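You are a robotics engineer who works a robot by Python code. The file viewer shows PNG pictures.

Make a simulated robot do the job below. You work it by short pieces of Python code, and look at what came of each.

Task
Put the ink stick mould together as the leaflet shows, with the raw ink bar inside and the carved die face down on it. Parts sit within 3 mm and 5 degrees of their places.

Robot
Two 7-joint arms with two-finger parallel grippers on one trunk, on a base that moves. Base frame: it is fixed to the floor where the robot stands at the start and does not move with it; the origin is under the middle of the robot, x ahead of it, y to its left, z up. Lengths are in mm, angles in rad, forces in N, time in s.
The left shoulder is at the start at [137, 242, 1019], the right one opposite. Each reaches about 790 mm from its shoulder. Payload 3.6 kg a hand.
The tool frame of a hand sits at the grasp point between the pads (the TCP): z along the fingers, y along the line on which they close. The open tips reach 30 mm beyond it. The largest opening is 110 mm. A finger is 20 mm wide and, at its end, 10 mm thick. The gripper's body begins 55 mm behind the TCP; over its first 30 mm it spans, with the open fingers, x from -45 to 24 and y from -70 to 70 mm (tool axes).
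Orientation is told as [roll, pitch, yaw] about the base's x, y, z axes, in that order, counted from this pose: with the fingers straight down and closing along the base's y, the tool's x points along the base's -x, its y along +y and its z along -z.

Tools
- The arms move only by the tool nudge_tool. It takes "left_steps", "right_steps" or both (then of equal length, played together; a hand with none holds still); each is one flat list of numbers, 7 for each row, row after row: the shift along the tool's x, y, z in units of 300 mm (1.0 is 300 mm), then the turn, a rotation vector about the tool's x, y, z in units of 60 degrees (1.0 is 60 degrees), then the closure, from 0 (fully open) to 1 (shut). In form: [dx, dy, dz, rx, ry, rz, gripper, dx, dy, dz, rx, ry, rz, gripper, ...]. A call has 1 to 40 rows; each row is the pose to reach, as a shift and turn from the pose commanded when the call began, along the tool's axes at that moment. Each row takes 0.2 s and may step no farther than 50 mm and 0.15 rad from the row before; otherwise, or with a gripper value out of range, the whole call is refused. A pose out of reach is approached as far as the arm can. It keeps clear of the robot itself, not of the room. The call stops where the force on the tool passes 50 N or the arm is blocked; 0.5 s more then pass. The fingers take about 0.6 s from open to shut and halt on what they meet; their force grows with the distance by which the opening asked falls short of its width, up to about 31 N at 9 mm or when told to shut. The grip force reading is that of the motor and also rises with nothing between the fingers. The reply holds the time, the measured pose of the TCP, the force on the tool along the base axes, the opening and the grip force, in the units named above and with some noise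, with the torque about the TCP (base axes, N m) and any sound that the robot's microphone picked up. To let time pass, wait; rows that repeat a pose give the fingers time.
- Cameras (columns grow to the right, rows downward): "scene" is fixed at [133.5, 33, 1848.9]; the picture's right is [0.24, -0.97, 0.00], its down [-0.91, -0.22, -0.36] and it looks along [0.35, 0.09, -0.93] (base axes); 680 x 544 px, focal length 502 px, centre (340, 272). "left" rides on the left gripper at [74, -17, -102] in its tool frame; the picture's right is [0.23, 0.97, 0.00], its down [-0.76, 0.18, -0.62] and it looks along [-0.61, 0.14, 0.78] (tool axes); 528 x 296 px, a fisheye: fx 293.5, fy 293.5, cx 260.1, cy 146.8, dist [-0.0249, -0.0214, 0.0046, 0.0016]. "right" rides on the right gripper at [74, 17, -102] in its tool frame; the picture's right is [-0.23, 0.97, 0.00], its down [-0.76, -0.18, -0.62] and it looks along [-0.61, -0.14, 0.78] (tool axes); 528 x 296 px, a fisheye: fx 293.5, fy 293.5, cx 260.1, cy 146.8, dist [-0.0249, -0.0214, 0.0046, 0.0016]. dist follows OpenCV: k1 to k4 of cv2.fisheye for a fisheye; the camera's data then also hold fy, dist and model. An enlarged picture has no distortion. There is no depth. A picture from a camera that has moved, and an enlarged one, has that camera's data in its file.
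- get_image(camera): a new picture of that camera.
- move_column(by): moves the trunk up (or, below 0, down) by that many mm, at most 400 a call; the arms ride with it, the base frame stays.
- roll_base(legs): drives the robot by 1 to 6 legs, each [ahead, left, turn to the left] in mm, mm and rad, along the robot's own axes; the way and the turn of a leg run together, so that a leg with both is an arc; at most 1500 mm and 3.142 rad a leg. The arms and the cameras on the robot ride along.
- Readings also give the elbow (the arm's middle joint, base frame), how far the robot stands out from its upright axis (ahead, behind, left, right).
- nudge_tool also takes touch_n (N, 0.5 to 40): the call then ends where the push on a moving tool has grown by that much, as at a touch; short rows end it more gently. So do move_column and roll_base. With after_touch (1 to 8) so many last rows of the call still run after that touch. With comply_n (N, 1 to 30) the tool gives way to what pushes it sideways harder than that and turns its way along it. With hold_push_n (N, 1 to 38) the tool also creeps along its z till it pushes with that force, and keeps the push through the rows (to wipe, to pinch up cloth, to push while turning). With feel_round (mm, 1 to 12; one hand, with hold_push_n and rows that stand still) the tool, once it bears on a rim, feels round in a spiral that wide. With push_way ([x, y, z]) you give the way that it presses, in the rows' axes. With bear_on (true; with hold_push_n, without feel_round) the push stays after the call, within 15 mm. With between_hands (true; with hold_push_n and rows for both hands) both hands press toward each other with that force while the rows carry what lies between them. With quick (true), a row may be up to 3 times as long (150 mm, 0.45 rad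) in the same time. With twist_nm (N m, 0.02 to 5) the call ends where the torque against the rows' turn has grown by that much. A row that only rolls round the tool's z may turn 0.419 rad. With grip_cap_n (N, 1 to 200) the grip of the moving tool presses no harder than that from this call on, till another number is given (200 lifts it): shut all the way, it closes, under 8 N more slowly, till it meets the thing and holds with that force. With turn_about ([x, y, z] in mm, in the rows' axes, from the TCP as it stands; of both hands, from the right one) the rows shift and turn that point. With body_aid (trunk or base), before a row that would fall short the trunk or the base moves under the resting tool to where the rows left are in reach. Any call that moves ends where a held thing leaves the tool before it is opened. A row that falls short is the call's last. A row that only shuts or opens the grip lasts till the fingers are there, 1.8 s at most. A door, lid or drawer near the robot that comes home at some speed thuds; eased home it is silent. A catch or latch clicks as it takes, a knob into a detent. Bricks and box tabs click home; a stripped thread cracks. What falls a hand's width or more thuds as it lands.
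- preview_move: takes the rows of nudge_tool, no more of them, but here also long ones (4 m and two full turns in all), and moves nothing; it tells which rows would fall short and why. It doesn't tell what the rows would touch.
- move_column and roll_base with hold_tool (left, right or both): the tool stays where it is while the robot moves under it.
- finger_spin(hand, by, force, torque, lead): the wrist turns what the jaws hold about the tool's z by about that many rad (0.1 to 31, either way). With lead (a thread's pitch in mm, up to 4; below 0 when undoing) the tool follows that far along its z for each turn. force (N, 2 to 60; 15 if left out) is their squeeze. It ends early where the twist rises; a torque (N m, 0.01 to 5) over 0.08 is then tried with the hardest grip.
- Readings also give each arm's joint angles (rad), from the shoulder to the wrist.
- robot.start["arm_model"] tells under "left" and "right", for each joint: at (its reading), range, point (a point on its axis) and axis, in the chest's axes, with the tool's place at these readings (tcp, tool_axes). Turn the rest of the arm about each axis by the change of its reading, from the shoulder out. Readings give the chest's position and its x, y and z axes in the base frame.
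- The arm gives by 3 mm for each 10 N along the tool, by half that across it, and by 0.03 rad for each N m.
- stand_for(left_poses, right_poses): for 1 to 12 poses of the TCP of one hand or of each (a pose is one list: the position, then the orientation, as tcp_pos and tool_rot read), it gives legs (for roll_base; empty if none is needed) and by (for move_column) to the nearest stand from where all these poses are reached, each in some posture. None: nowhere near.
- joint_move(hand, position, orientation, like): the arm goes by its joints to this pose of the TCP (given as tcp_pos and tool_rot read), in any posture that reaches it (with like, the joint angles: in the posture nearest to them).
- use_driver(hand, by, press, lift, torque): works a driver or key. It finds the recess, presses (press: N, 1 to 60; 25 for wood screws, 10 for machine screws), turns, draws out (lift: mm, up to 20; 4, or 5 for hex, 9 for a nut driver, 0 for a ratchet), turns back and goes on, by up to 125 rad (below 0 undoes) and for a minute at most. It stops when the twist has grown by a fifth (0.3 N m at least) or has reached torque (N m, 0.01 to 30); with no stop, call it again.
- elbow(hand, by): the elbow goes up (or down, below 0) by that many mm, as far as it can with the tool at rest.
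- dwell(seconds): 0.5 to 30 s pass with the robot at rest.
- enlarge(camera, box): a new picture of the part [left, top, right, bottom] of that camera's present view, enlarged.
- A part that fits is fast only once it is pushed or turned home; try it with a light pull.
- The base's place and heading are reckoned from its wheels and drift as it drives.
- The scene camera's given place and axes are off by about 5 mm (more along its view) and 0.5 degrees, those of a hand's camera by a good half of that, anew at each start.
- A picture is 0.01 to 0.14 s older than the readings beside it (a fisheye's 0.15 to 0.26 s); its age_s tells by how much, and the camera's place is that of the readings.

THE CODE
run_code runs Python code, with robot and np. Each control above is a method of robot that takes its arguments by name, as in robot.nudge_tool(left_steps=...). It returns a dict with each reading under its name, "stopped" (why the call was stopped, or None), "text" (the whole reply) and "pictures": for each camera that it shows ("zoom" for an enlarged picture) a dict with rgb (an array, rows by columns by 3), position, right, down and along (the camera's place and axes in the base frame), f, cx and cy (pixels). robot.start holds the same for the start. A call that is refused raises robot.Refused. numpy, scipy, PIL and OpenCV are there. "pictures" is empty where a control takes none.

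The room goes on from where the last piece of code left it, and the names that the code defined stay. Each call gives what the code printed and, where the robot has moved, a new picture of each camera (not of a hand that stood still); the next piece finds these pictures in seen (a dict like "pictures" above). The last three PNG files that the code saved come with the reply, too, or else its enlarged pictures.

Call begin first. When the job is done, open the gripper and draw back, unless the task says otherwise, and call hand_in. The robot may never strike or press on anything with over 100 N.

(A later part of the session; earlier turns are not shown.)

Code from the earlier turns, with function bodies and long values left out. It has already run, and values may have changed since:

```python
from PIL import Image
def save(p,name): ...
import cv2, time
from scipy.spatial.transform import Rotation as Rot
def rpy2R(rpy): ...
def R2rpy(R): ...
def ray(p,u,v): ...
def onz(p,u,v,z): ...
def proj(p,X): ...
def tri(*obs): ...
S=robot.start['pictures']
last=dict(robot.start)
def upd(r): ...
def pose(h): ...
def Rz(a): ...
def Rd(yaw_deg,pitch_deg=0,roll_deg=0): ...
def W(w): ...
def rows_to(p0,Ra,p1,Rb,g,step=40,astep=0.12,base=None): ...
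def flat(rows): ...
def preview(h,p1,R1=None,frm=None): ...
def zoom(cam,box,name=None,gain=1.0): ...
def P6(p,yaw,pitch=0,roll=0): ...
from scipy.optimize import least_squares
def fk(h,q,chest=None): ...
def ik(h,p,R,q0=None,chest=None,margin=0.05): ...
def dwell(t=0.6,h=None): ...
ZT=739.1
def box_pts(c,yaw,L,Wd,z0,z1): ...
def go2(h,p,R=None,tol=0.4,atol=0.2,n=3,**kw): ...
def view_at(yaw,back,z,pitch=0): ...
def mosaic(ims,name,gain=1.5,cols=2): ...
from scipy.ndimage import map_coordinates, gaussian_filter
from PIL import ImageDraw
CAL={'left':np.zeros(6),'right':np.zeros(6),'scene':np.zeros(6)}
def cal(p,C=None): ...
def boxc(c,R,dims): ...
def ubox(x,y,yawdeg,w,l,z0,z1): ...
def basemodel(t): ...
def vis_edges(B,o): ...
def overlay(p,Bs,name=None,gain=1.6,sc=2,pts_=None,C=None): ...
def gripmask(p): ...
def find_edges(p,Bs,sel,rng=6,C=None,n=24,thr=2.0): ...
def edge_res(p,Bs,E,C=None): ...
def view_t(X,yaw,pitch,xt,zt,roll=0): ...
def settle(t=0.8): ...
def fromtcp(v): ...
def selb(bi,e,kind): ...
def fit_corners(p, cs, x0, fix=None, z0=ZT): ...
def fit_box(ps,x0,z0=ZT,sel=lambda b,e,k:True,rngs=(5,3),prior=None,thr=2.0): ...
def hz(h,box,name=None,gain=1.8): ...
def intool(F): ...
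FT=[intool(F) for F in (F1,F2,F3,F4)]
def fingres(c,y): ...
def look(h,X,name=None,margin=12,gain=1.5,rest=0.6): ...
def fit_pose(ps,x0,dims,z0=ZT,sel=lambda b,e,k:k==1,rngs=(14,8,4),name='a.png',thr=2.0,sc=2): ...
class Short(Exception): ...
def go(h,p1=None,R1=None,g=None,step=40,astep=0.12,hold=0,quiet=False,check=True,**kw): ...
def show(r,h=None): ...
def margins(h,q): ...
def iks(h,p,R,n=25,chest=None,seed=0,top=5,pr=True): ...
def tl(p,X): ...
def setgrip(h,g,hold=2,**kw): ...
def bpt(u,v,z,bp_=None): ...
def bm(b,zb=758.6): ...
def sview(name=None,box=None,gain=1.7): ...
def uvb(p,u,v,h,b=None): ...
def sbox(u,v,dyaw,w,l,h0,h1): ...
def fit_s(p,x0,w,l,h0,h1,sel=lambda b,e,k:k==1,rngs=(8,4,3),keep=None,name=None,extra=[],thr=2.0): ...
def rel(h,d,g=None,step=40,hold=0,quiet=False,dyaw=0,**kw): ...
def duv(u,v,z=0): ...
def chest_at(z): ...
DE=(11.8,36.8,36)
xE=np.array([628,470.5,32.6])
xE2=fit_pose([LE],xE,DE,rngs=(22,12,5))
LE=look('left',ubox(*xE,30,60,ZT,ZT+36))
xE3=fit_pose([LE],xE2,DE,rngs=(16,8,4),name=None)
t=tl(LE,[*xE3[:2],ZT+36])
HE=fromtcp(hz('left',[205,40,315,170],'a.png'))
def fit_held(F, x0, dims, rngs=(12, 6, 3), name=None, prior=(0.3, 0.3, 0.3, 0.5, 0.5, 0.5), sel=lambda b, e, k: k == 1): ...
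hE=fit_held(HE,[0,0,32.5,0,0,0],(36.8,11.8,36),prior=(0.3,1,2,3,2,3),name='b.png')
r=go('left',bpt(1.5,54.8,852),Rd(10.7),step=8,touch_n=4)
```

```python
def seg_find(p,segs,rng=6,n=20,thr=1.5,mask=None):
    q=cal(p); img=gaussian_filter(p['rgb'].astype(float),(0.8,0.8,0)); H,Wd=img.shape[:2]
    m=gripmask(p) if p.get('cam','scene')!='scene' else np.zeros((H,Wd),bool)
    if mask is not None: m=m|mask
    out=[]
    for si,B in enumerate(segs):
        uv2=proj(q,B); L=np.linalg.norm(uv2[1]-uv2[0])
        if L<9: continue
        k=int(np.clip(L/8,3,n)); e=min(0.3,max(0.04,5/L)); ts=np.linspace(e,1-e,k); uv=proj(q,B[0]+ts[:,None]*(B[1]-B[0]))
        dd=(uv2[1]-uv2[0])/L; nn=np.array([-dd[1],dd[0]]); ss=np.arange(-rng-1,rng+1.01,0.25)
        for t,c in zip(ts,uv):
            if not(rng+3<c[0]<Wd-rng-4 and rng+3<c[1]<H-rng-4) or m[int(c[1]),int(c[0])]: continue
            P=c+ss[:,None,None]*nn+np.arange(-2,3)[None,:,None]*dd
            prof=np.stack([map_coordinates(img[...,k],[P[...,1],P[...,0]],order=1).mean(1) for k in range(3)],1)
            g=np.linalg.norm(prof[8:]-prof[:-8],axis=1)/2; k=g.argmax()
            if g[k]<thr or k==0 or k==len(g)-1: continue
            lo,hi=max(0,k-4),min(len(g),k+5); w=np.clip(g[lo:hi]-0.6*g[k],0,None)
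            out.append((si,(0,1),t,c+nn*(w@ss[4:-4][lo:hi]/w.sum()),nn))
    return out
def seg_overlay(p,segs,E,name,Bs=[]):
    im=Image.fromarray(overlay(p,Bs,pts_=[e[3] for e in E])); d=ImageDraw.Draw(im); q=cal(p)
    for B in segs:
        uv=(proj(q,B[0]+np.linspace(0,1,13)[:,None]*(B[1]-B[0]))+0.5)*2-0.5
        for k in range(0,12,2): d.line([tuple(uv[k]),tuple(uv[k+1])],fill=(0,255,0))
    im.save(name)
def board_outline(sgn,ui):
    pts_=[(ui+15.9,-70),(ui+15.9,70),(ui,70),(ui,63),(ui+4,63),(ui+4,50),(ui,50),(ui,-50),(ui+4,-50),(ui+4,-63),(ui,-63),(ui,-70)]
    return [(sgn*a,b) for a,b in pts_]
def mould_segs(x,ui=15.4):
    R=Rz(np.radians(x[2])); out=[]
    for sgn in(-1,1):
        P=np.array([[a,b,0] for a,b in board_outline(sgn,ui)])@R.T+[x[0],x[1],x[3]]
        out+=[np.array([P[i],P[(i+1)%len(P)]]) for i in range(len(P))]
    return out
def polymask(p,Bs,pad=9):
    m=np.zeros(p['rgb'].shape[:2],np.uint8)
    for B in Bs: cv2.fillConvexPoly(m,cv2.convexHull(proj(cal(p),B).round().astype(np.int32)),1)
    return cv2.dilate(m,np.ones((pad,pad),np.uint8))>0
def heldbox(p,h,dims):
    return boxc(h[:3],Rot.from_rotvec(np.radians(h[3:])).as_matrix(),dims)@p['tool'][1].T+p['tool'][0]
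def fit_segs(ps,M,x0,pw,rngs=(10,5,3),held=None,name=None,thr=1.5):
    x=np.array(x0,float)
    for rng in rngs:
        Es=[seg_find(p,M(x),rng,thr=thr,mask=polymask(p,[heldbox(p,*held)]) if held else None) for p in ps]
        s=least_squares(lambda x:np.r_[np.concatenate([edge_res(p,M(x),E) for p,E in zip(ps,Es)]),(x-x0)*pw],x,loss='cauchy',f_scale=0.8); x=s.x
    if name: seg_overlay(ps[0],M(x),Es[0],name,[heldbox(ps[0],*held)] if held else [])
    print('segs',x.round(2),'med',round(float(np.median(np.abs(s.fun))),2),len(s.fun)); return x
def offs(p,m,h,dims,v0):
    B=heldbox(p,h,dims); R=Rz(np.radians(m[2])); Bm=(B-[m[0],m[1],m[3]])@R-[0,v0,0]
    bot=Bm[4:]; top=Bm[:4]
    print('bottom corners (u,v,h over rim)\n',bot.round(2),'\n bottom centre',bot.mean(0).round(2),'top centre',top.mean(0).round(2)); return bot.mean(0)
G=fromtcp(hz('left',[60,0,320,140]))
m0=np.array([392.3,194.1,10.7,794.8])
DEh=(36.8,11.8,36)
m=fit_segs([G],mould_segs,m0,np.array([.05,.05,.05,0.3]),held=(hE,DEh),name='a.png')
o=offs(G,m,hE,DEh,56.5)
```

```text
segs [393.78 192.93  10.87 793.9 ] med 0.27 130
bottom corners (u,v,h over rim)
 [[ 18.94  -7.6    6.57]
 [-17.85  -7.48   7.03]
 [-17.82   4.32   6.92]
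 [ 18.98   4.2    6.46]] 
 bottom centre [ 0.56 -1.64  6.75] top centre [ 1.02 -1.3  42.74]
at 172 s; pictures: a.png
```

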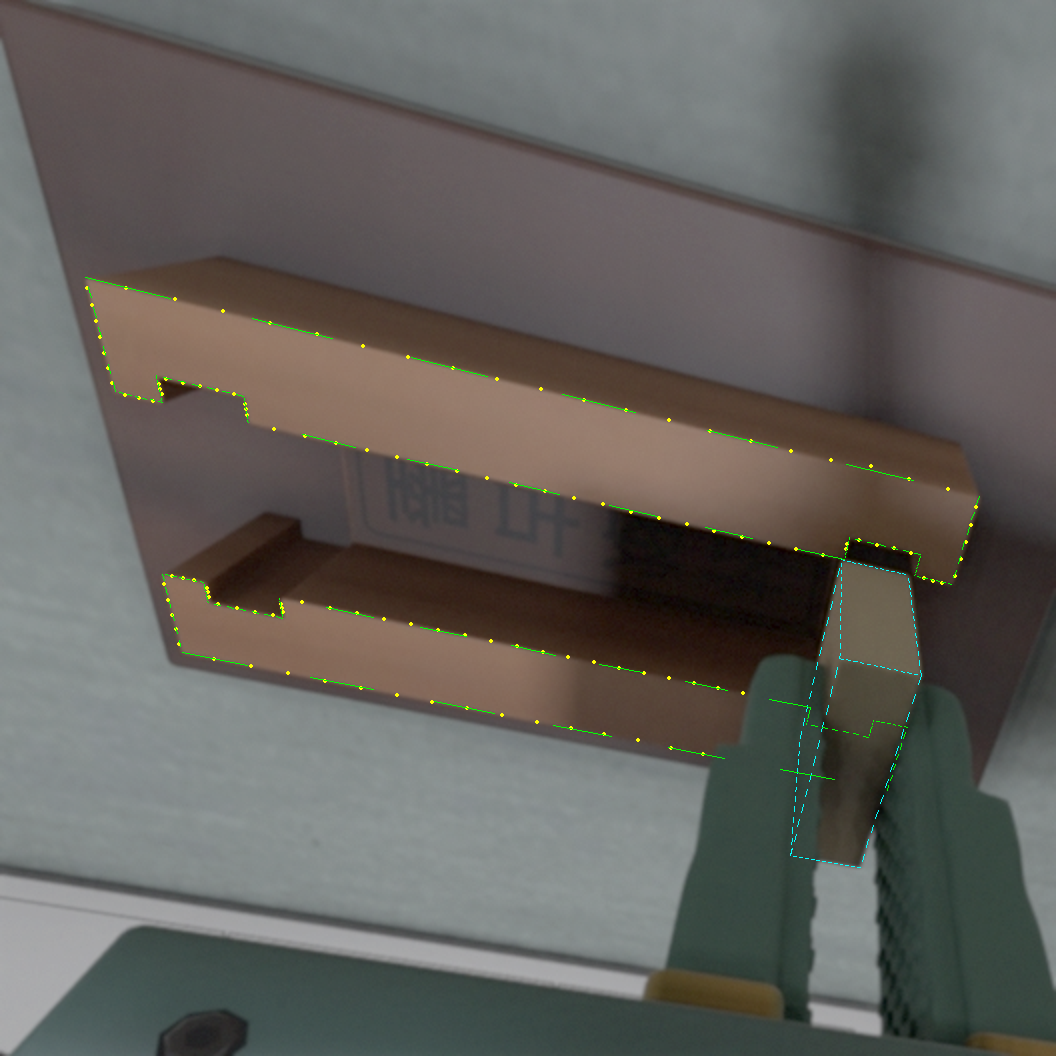

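```python
def meas(h,held,v0,box,name=None,ui=15.4,rngs=(10,5,3)):
    global m
    settle(0.7); G=fromtcp(hz(h,box,None))
    m=fit_segs([G],lambda x:mould_segs(x,ui),m,np.array([.05,.05,.05,0.2]),held=held,name=name,rngs=rngs)
    B=heldbox(G,*held); Bm=(B-[m[0],m[1],m[3]])@Rz(np.radians(m[2]))-[0,v0,0]
    d=(Bm[5]-Bm[4]); ang=np.degrees(np.arctan2(d[1],d[0])); ang=(ang+45)%90-45
    print('   bottom',Bm[4:].mean(0).round(2),'top',Bm[:4].mean(0).round(2),'yaw',round(ang,2)); return Bm[4:].mean(0),Bm[:4].mean(0),ang
for i in range(3):
    r=rel('left',duv(-o[0],-o[1],2.0-o[2]),step=2,hold=1,touch_n=3)
    o,t,a=meas('left',(hE,DEh),56.5,[60,0,320,140],name='a.png')
    if abs(o[0])<0.4 and abs(o[1])<0.25: break
```

```text
stop=None | left p=[384.8 248.3 847.1] rot=[-0.2  0.1 10.8] F=[-0.1, -0.3, -0.8] T=[-0.01, -0.02, -0.02] w=11.3 gf=18.8 q=[ 1.3  1.1 -1.5  2.2  1.8 -1.8  1.9]
segs [395.43 193.25  10.89 793.72] med 0.26 122
   bottom [ 0.32 -0.6   1.72] top [ 0.78 -0.26 37.72] yaw -0.21
stop=None | left p=[383.7 249.8 848.4] rot=[-0.2  0.  10.8] F=[0.0, -0.2, -0.6] T=[0.03, 0.03, -0.01] w=11.3 gf=19.2 q=[ 1.3  1.1 -1.5  2.2  1.8 -1.8  1.9]
segs [394.96 194.07  10.89 794.53] med 0.29 119
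   bottom [-0.25  0.3   2.21] top [ 0.2   0.64 38.21] yaw -0.2
stop=None | left p=[384.2 249.8 847.9] rot=[-0.2  0.  10.8] F=[-0.4, -0.7, -0.5] T=[-0.01, -0.02, 0.03] w=11.3 gf=19.7 q=[ 1.3  1.1 -1.5  2.2  1.8 -1.8  1.9]
segs [395.01 194.14  10.9  794.57] med 0.26 121
   bottom [0.19 0.15 1.68] top [ 0.65  0.49 37.67] yaw -0.22
at 177 s; pictures: scene, left, a.png
```

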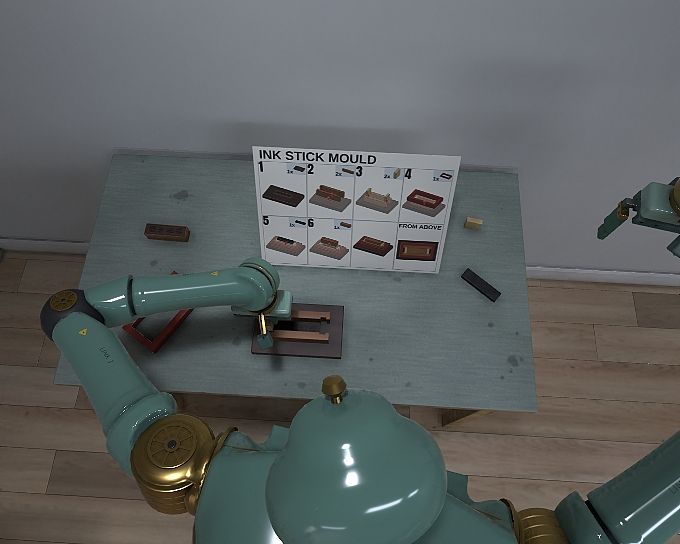

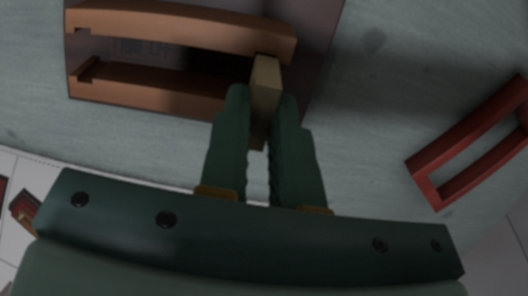

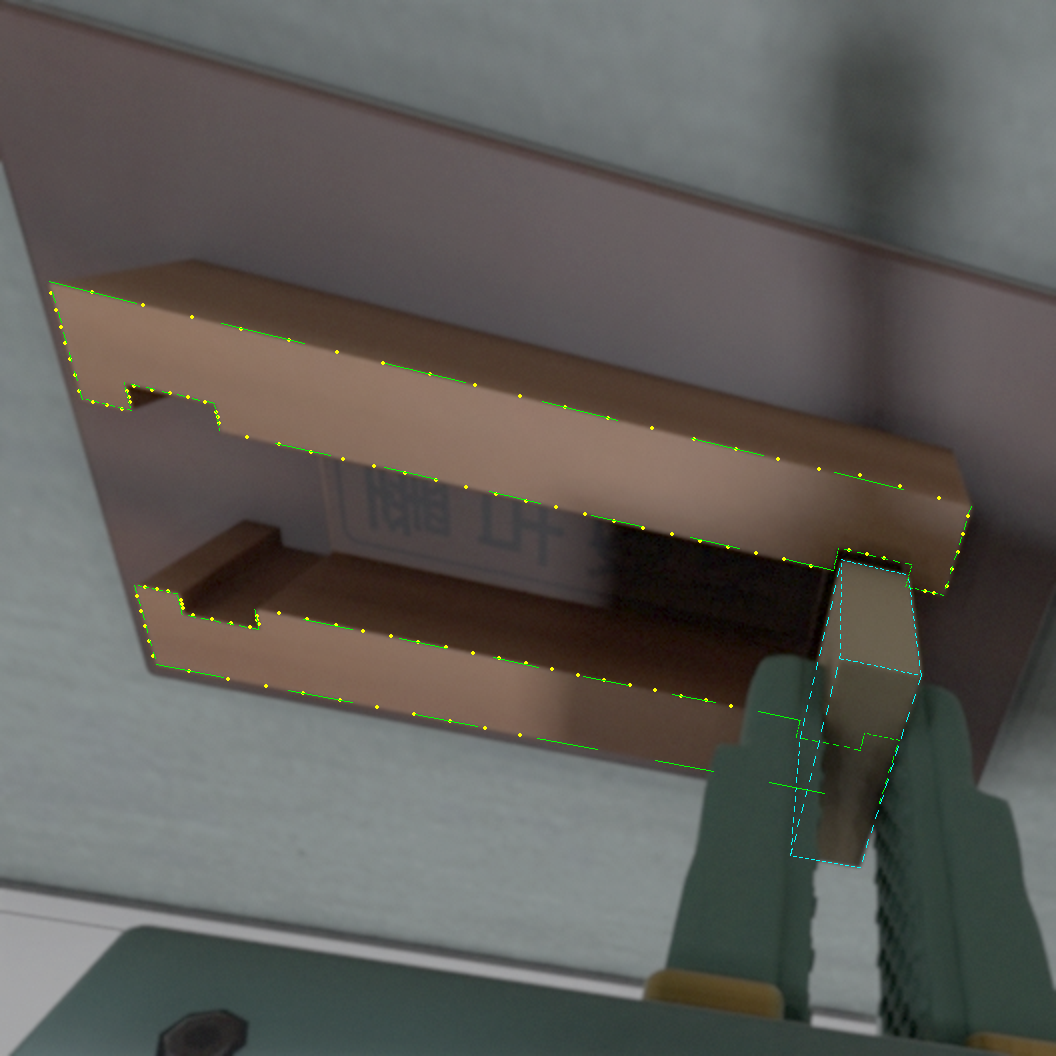

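```python
r=rel('left',[0,0,-6],step=1,touch_n=3)
o,t,a=meas('left',(hE,DEh),56.5,[60,0,320,140],name='a.png')
if not r['stopped'] and o[2]<-2:
    r=rel('left',duv(-0.6*o[0],0.6*(0.1-o[1]),-12),step=1.5,touch_n=3)
    o,t,a=meas('left',(hE,DEh),56.5,[60,0,320,140],name='a.png')
```

```text
stop=None | left p=[383.8 249.4 842. ] rot=[-0.2  0.  10.8] F=[0.1, -0.1, -0.9] T=[0.01, 0.02, -0.01] w=11.3 gf=19.0 q=[ 1.3  1.1 -1.5  2.2  1.8 -1.7  1.9]
segs [394.73 194.47  10.89 794.24] med 0.31 107
   bottom [-0.17 -0.53 -3.89] top [ 0.29 -0.19 32.1 ] yaw -0.21
stop=None | left p=[384.  248.9 828.6] rot=[-0.2  0.1 10.8] F=[1.7, 0.6, 0.3] T=[-0.04, -0.02, 0.05] w=11.3 gf=19.8 q=[ 1.3  1.1 -1.5  2.2  1.7 -1.7  1.9]
segs [394.65 193.87  10.89 793.09] med 0.27 116
   bottom [  0.34  -0.42 -16.15] top [ 0.79 -0.08 19.85] yaw -0.21
at 182 s; pictures: scene, left, a.png
```

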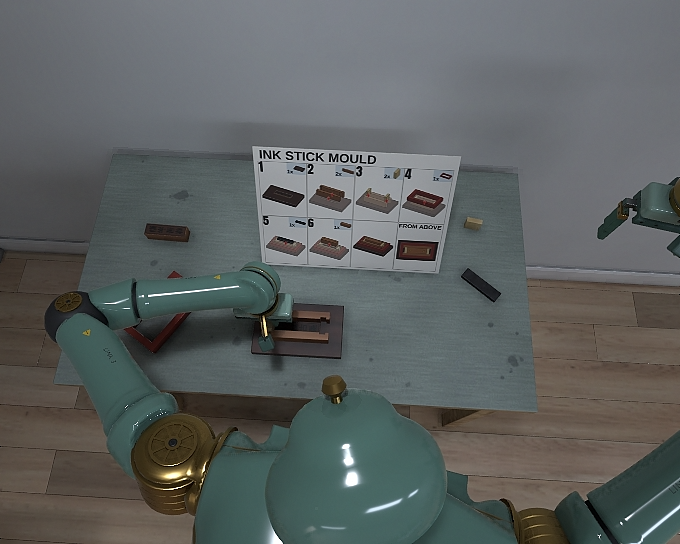

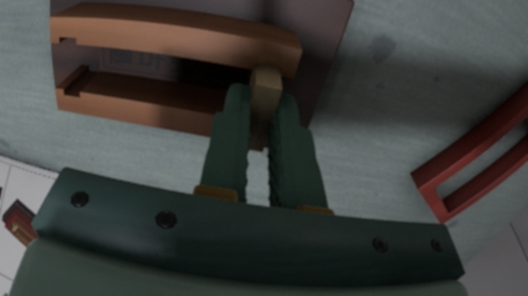

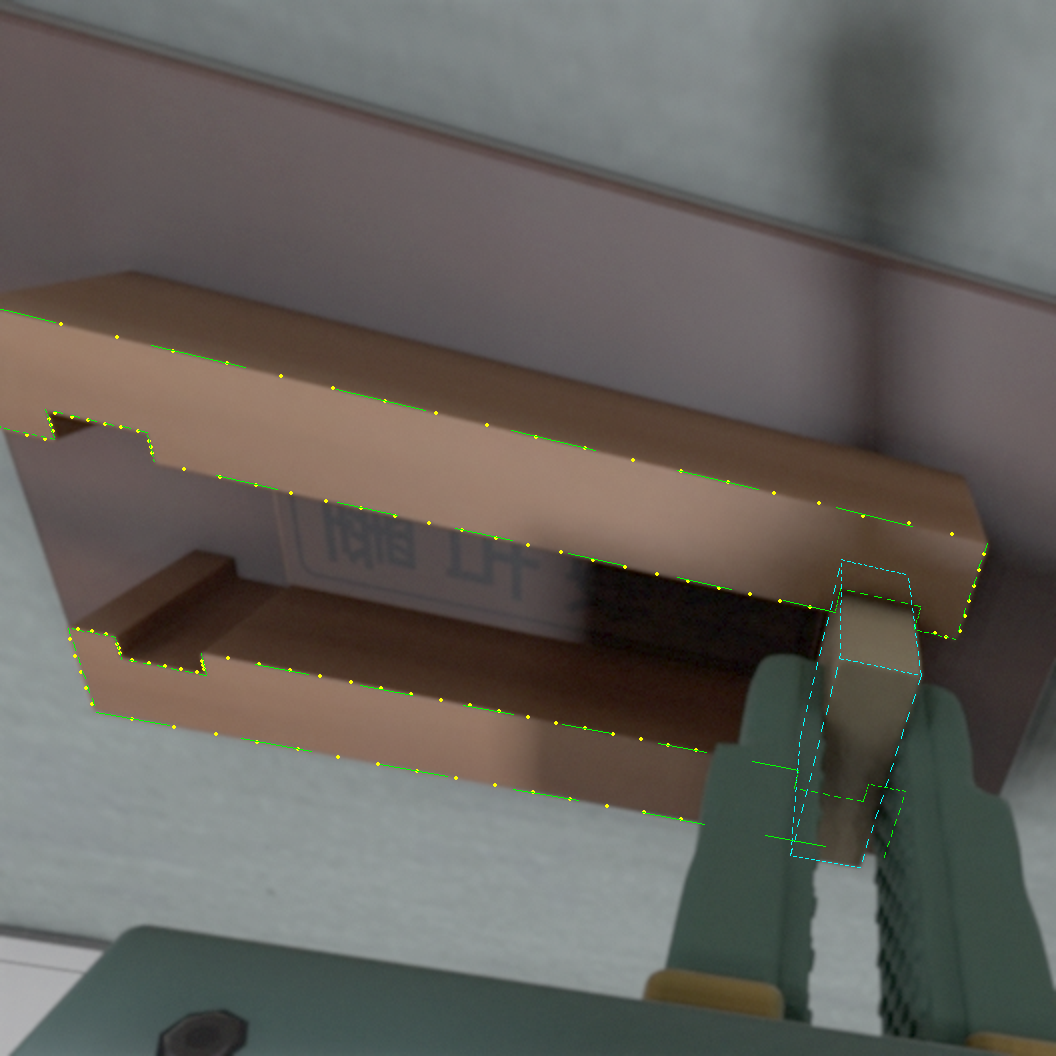

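```python
r=rel('left',duv(-0.2,0.7,-9),step=1.5,touch_n=3)
o,t,a=meas('left',(hE,DEh),56.5,[60,0,320,140])
r=rel('left',duv(-0.5*o[0],0.6*(0.2-o[1]),-14),step=1,touch_n=3); dwell(0.6,'left')
o,t,a=meas('left',(hE,DEh),56.5,[60,0,320,140],name='a.png')
```

```text
stop=None | left p=[383.6 250.  821.2] rot=[-0.2  0.1 10.8] F=[-0.3, 0.0, 1.0] T=[0.03, 0.01, 0.0] w=11.3 gf=19.1 q=[ 1.3  1.1 -1.5  2.2  1.7 -1.7  1.9]
segs [394.13 194.82  10.82 794.83] med 0.39 110
   bottom [  0.2   -0.35 -25.18] top [ 0.65 -0.01 10.81] yaw -0.13
stop=stopped in row 14 (left hand): the force on the tool changed by as much as was asked; the  | left p=[383.9 249.  809.8] rot=[-0.2 -0.1 10.8] F=[0.2, -0.2, 1.8] T=[-0.02, -0.04, -0.02] w=11.3 gf=19.5 q=[ 1.2  1.  -1.5  2.2  1.6 -1.7  1.8]
stop=None | left p=[383.8 249.  809.8] rot=[-0.2 -0.1 10.8] F=[1.0, -0.4, 1.5] T=[0.04, -0.05, -0.01] w=11.3 gf=19.5 q=[ 1.2  1.  -1.5  2.2  1.6 -1.7  1.8]
segs [395.1  193.87  10.89 794.07] med 0.44 98
   bottom [ -0.41  -0.28 -35.93] top [0.05 0.06 0.07] yaw -0.2
at 189 s; pictures: scene, left, a.png
```

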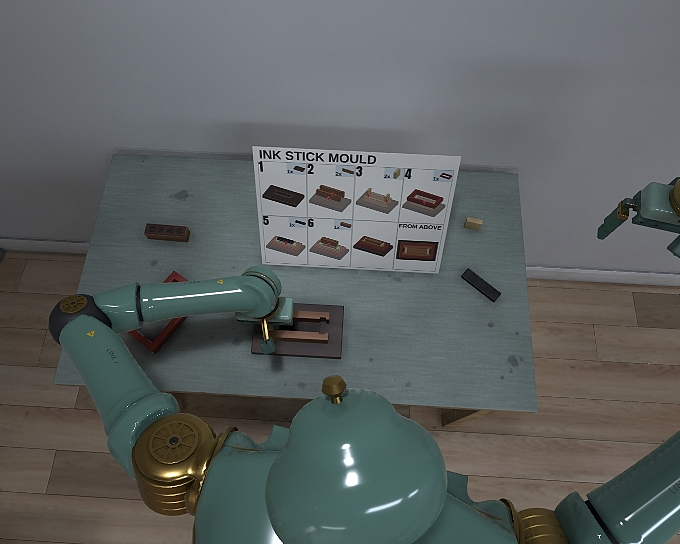

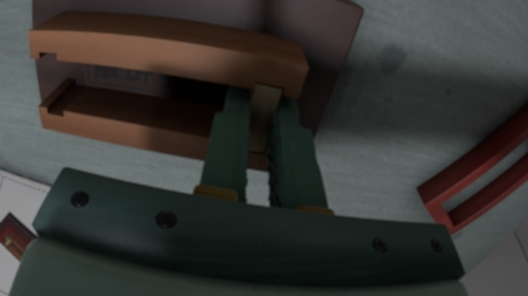

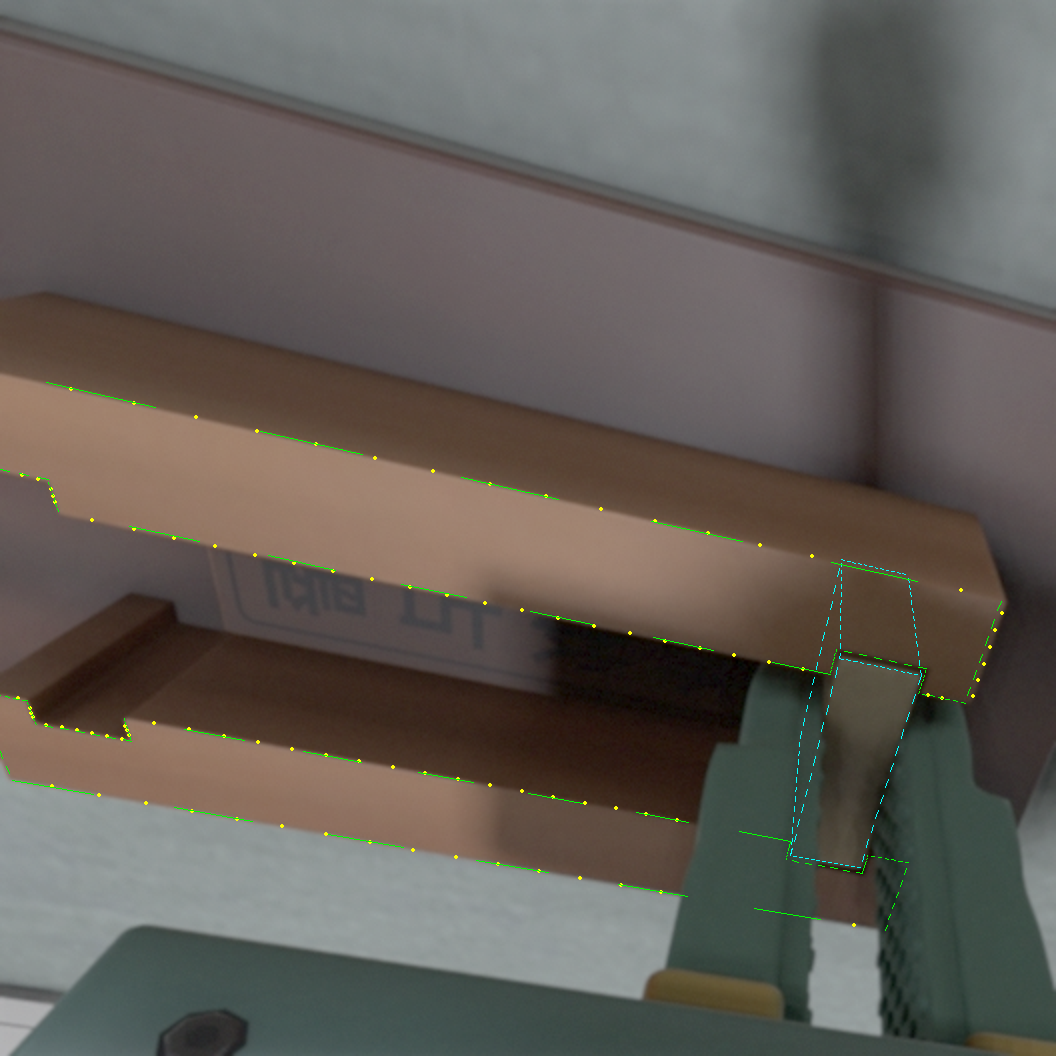

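```python
r=setgrip('left',W(23),hold=3)
r=rel('left',[0,0,28],step=7); r=rel('left',[0,0,45])
r=go('left',[470,500,900],Rd(-25),g=0.0); settle()
S2=sview()
xa=fit_s(S2,[-23,0,0],15.7,138.8,0,35.5); xb=fit_s(S2,[23.7,0,0],15.7,138.8,0,35.5,name='b.png',extra=[sbox(*xa,15.7,138.8,0,35.5)])
RF=[hz('right',b) for b in ([100,95,200,195],[340,50,440,150],[58,195,188,285],[325,155,455,245])]
mosaic([F['rgb'] for F in RF],'a.png',gain=2.0)
```

```text
stop=None | left p=[383.6 248.8 809.9] rot=[-0.2  0.  10.8] F=[-1.4, 0.1, 0.7] T=[0.0, 0.03, 0.04] w=23.4 gf=0.1 q=[ 1.2  1.  -1.5  2.2  1.6 -1.7  1.8]
stop=None | left p=[382.9 249.9 837.5] rot=[-0.2  0.  10.8] F=[-0.3, -0.2, 0.2] T=[0.02, 0.01, -0.02] w=23.4 gf=0.0 q=[ 1.3  1.1 -1.5  2.2  1.7 -1.7  1.9]
stop=None | left p=[383.6 249.8 881.7] rot=[-0.2  0.  10.8] F=[-0.4, 0.1, -0.3] T=[-0.02, 0.01, -0.04] w=23.4 gf=0.1 q=[ 1.4  1.1 -1.5  2.3  1.9 -1.8  1.9]
stop=None | left p=[470.  500.4 902.4] rot=[ -0.1   0.1 -25.2] F=[1.0, -0.2, 0.5] T=[-0.03, -0.05, -0.03] w=109.9 gf=0.2 q=[ 1.4  1.3 -1.3  1.6  2.  -1.8  0.4]
scene fit u,v,yaw [-22.68   0.85   0.14] med 0.33 136
scene fit u,v,yaw [23.33  0.75 -0.15] med 0.14 97
at 195 s; pictures: scene, left, b.png, a.png
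```

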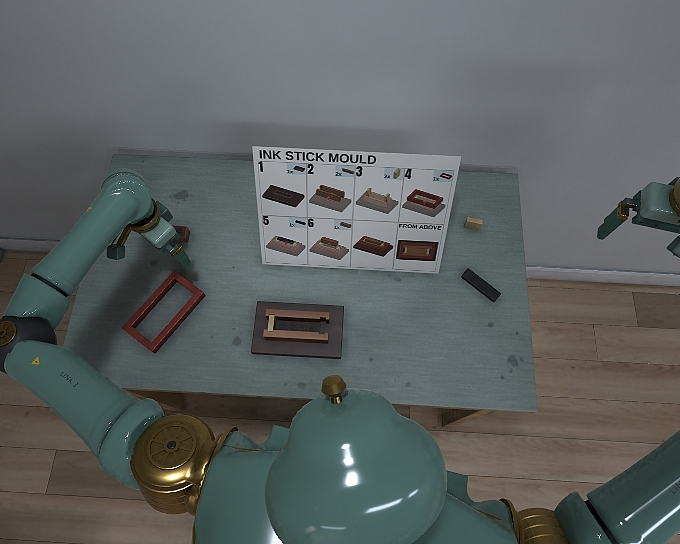

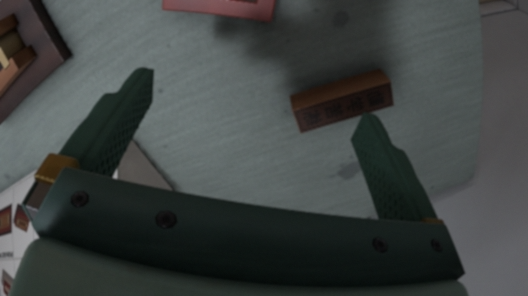

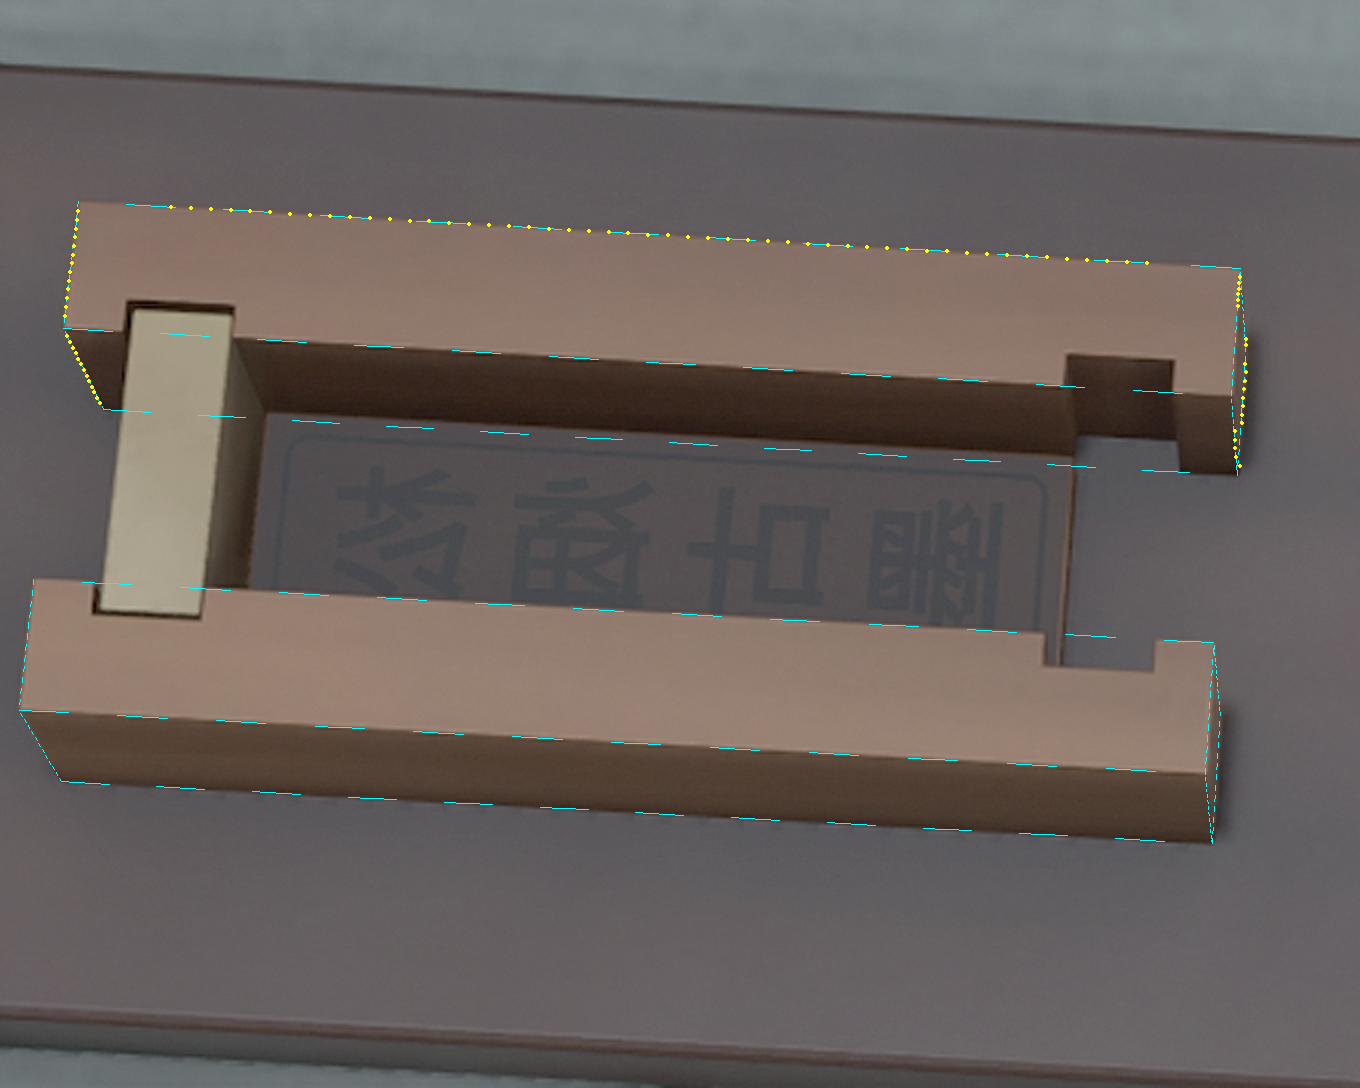

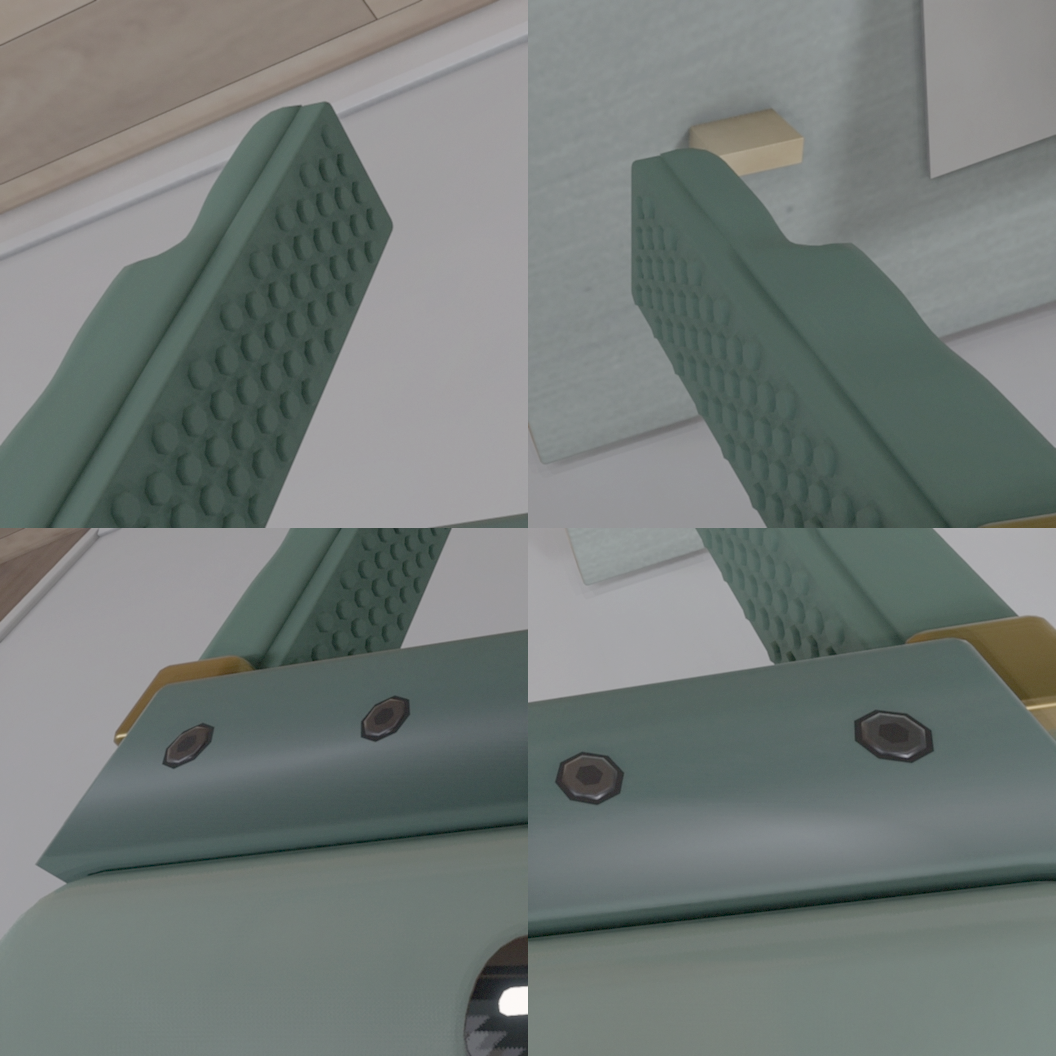

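```python
def fres(FTs,cam,c,y,uvs):
    a,sx,sz,s1,s2,zt,hw=y; C={cam:c}
    X=[(0,[a,-hw,zt]),(1,[a,hw,zt]),(0,[-a,-hw,zt]),(1,[-a,hw,zt]),(2,[sx,-s2,sz]),(2,[sx,-s1,sz]),(3,[sx,s1,sz]),(3,[sx,s2,sz])]
    return np.concatenate([proj(cal(FTs[i],C),P)[0]-uv for (i,P),uv in zip(X,uvs)])
uvL=[(358.5,156),(161,121),(361,299),(94,243),(129,231),(449,272),(124,212),(323,241)]
uvR=[(327,101),(105,162),(393,226),(104,299),(188,218),(385,191),(62,250),(366,208)]
s=least_squares(lambda y:np.r_[fres(FT,'left',CAL['left'],y,uvL),(y[5]-29.5)*0.5,(y[3]-25)*2,(y[4]-45.5)*2],[9.5,23,-63,25,45.5,29.5,55.1]); yg=s.x; print(yg,s.fun.round(1))
RT=[intool(F) for F in RF]
s=least_squares(lambda c:np.r_[fres(RT,'right',c,yg,uvR),c[:3]/3,c[3:]/6],np.zeros(6)); print(s.x,s.fun.round(1)); CAL['right']=s.x
for z in (980,950):
    print(z); o_=iks('right',np.array([746,-147,789]),Rd(90.5),n=6,chest=chest_at(z),top=3)
print(last['right_joint angles'])
```

```text
[  9.529  23.284 -63.868  24.797  45.219  28.867  55.122] [-0.1  0.2 -0.8 -0.4 -1.   0.1 -0.3 -0.  -0.  -1.6 -0.1  1.3 -0.   1.  -0.2 -0.7 -0.3 -0.4 -0.6]
[ 0.082  1.001 -1.688  6.012  2.515 -4.931] [ 0.3  0.8 -0.3  1.3 -0.4  0.2  0.1 -2.4 -0.4 -0.4  0.2 -0.6  0.2  0.3  0.1  0.5  0.   0.3 -0.6  1.   0.4 -0.8]
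980
0.4 [ 1.94  0.05 -1.44  0.44  2.09 -1.97 -0.55] [ 468. -229.  971.]
0.4 [ 1.89  0.04 -1.19  0.44  1.88 -2.05 -0.52] [ 468. -226.  962.]
0.4 [ 1.97  0.05 -1.59  0.44 -2.16  1.92  1.33] [ 468. -229.  977.]
950
0.55 [ 2.07  0.15 -1.6   0.64 -2.16  1.98  1.41] [ 479. -258.  964.]
0.55 [ 2.07  0.15 -1.6   0.64 -2.16  1.98  1.41] [ 479. -258.  964.]
0.55 [ 2.02  0.14 -1.44  0.64  2.17 -2.05 -0.39] [ 480. -258.  954.]
[2.253, 0.731, -1.838, 1.114, 2.677, -2.246, 1.171]
at 195 s; pictures: none, as the robot has not moved
```

```python
RI=robot.get_image(camera='right')['pictures']['right']; 
print('top corner',tri((S['scene'],461,156),(RI,492,135)),'rear foot',onz(RI,424,78,ZT))
r=go('right',[590,-260,1000],Rd(45),g=W(40))
r=go('right',[580,-230,890],Rd(90))
r=upd(robot.move_column(by=-(last['chest position'][2]-958),hold_tool='both')); show(r); print(r['chest position'],r['right_elbow'])
xE=np.array([746,-147,0.5])
preview('right',[*xE[:2],850],Rd(90.5))
```

```text
top corner (array([753.83 , -62.936, 999.407]), [1.8, 1.8]) rear foot [804.29  -44.786 739.1  ]
stop=None | right p=[ 589.2 -260.3  998.4] rot=[-0.2  0.1 45. ] F=[-0.1, 0.8, 0.5] T=[-0.02, 0.01, 0.0] w=40.3 gf=0.1 q=[ 1.9  0.7 -1.6  1.3  2.3 -2.   0.5]
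stop=None | right p=[ 579.8 -229.4  893.3] rot=[ 0.1 -0.1 89.9] F=[1.2, 0.4, -0.4] T=[0.04, 0.01, 0.0] w=40.3 gf=0.1 q=[ 1.6  0.6 -1.5  1.4  2.  -1.8 -0.2]
stop=None | left p=[470.2 500.9 904.1] rot=[  0.    0.1 -25.1] F=[0.4, 0.9, -1.5] T=[0.02, 0.02, 0.03] w=109.9 gf=0.0 q=[ 2.   1.5 -1.1  1.8  2.8 -2.7  1. ] | right p=[ 579.7 -229.9  893.1] rot=[ 0.2 -0.3 89.7] F=[-0.1, -0.4, -0.1] T=[-0.02, 0.0, -0.01] w=40.3 gf=0.2 q=[ 2.3  0.8 -1.5  1.7  2.6 -2.2  0.2]
[149.0, 0.1, 960.8] [396.8, -444.1, 1018.1]
every row is in reach
at 203 s; pictures: scene, right
```

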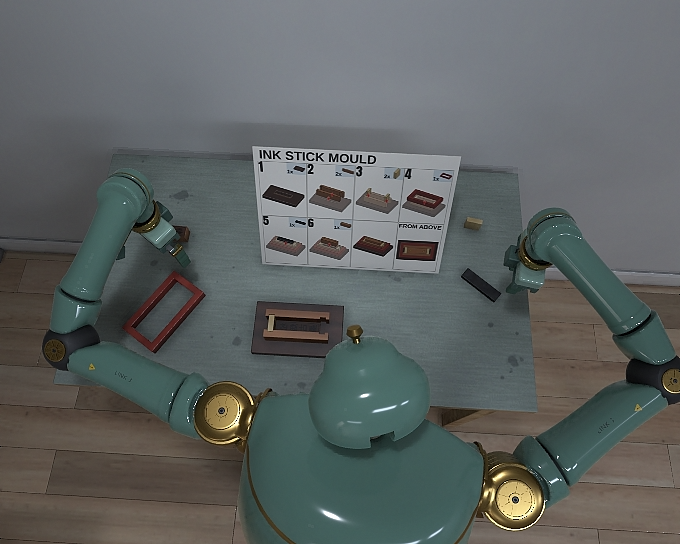

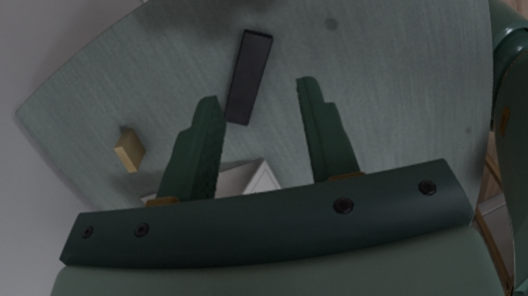

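```python
r=go('right',[742,-175,835],Rd(90.5),step=20,touch_n=6)
LE=look('right',ubox(*xE,30,60,ZT,ZT+36))
xE2=fit_pose([LE],xE,DE,rngs=(25,12,5)); print(tl(LE,[*xE2[:2],ZT+36]), last['right_elbow'])
z=zoom('scene',[420,110,560,250],'b.png',1.4)
```

```text
stop=None | right p=[ 741.2 -173.9  832.7] rot=[ 0.2  0.  90.8] F=[-0.4, -0.5, 0.1] T=[0.0, -0.01, 0.0] w=40.3 gf=0.0 q=[ 2.1  0.2 -1.4  0.7  2.2 -2.2 -0.3]
fit [ 749.42 -147.04    0.42] med 1.25 n 109
[-26.749  -8.751  57.693] [474.5, -282.3, 977.5]
at 211 s; pictures: scene, right, a.png, b.png
```

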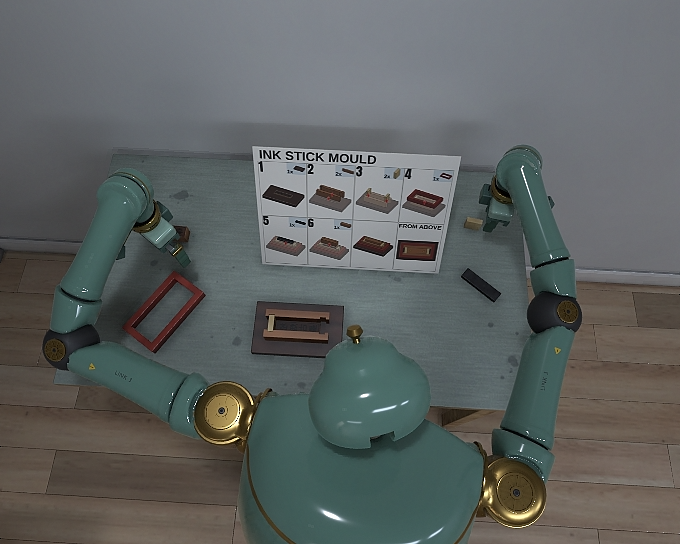

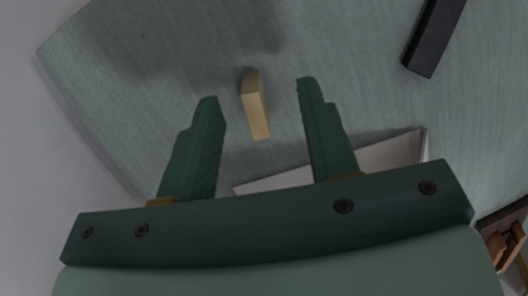

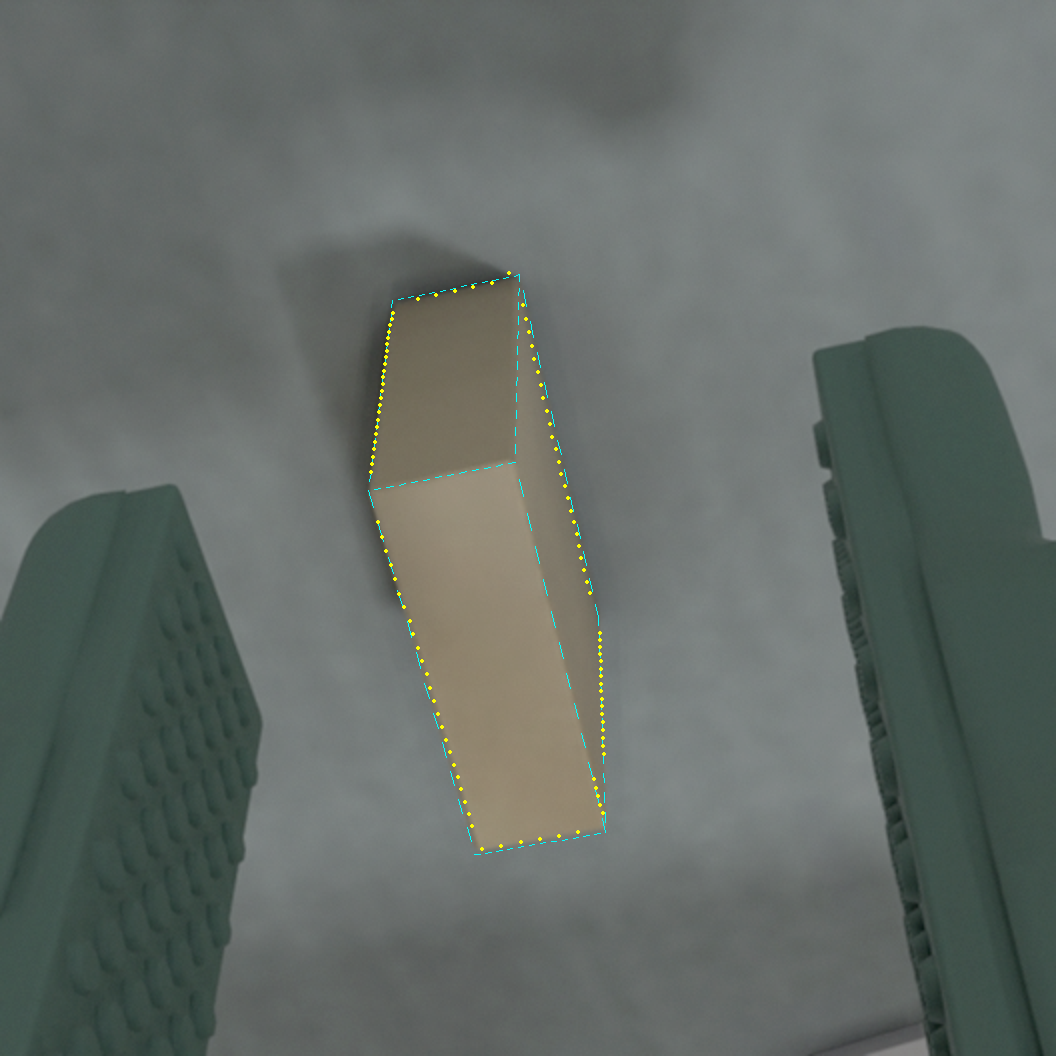

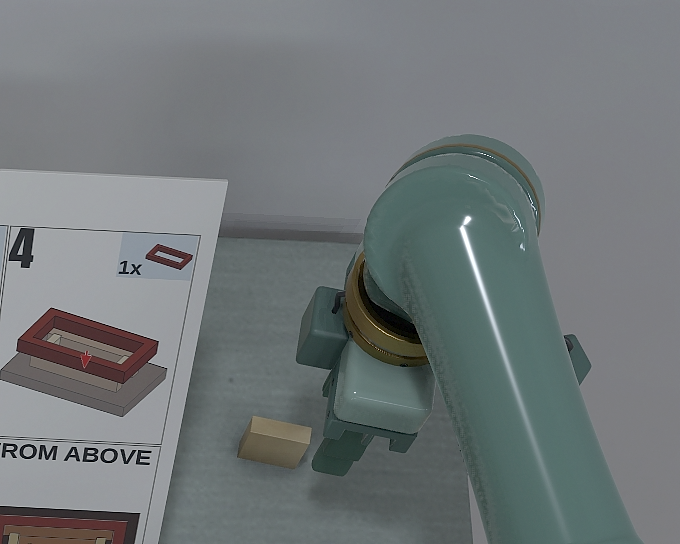

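```python
r=go('right',[xE2[0],xE2[1],822],Rd(xE2[2]+90),step=8,touch_n=5)
LE=look('right',ubox(*xE2,30,60,ZT,ZT+36))
xE2=fit_pose([LE],xE2,DE,rngs=(20,10,5),name=None); print(tl(LE,[*xE2[:2],ZT+36]))
r=go('right',[*xE2[:2],788.5],Rd(xE2[2]+90),step=6,touch_n=5)
LE=look('right',ubox(*xE2,30,60,ZT,ZT+36))
xE3=fit_pose([LE],xE2,DE,rngs=(16,8,4)); t=tl(LE,[*xE3[:2],ZT+36]); print(t)
```

```text
stop=None | right p=[ 750.7 -146.2  821.6] rot=[ 0.2  0.1 90.2] F=[0.4, 0.3, 0.3] T=[-0.01, 0.01, 0.01] w=40.3 gf=0.2 q=[ 2.1  0.1 -1.4  0.5  2.2 -2.1 -0.4]
fit [ 750.88 -145.95    0.5 ] med 0.39 n 111
[-0.39  -0.325 46.599]
stop=None | right p=[ 749.9 -146.7  789.2] rot=[ 0.1 -0.2 90.4] F=[-0.7, -1.2, 0.2] T=[0.01, 0.02, 0.03] w=40.3 gf=0.1 q=[ 2.   0.1 -1.4  0.6  2.1 -2.  -0.4]
fit [ 749.84 -146.01    0.52] med 0.22 n 111
[-0.634  0.037 14.403]
at 216 s; pictures: scene, right, a.png
```

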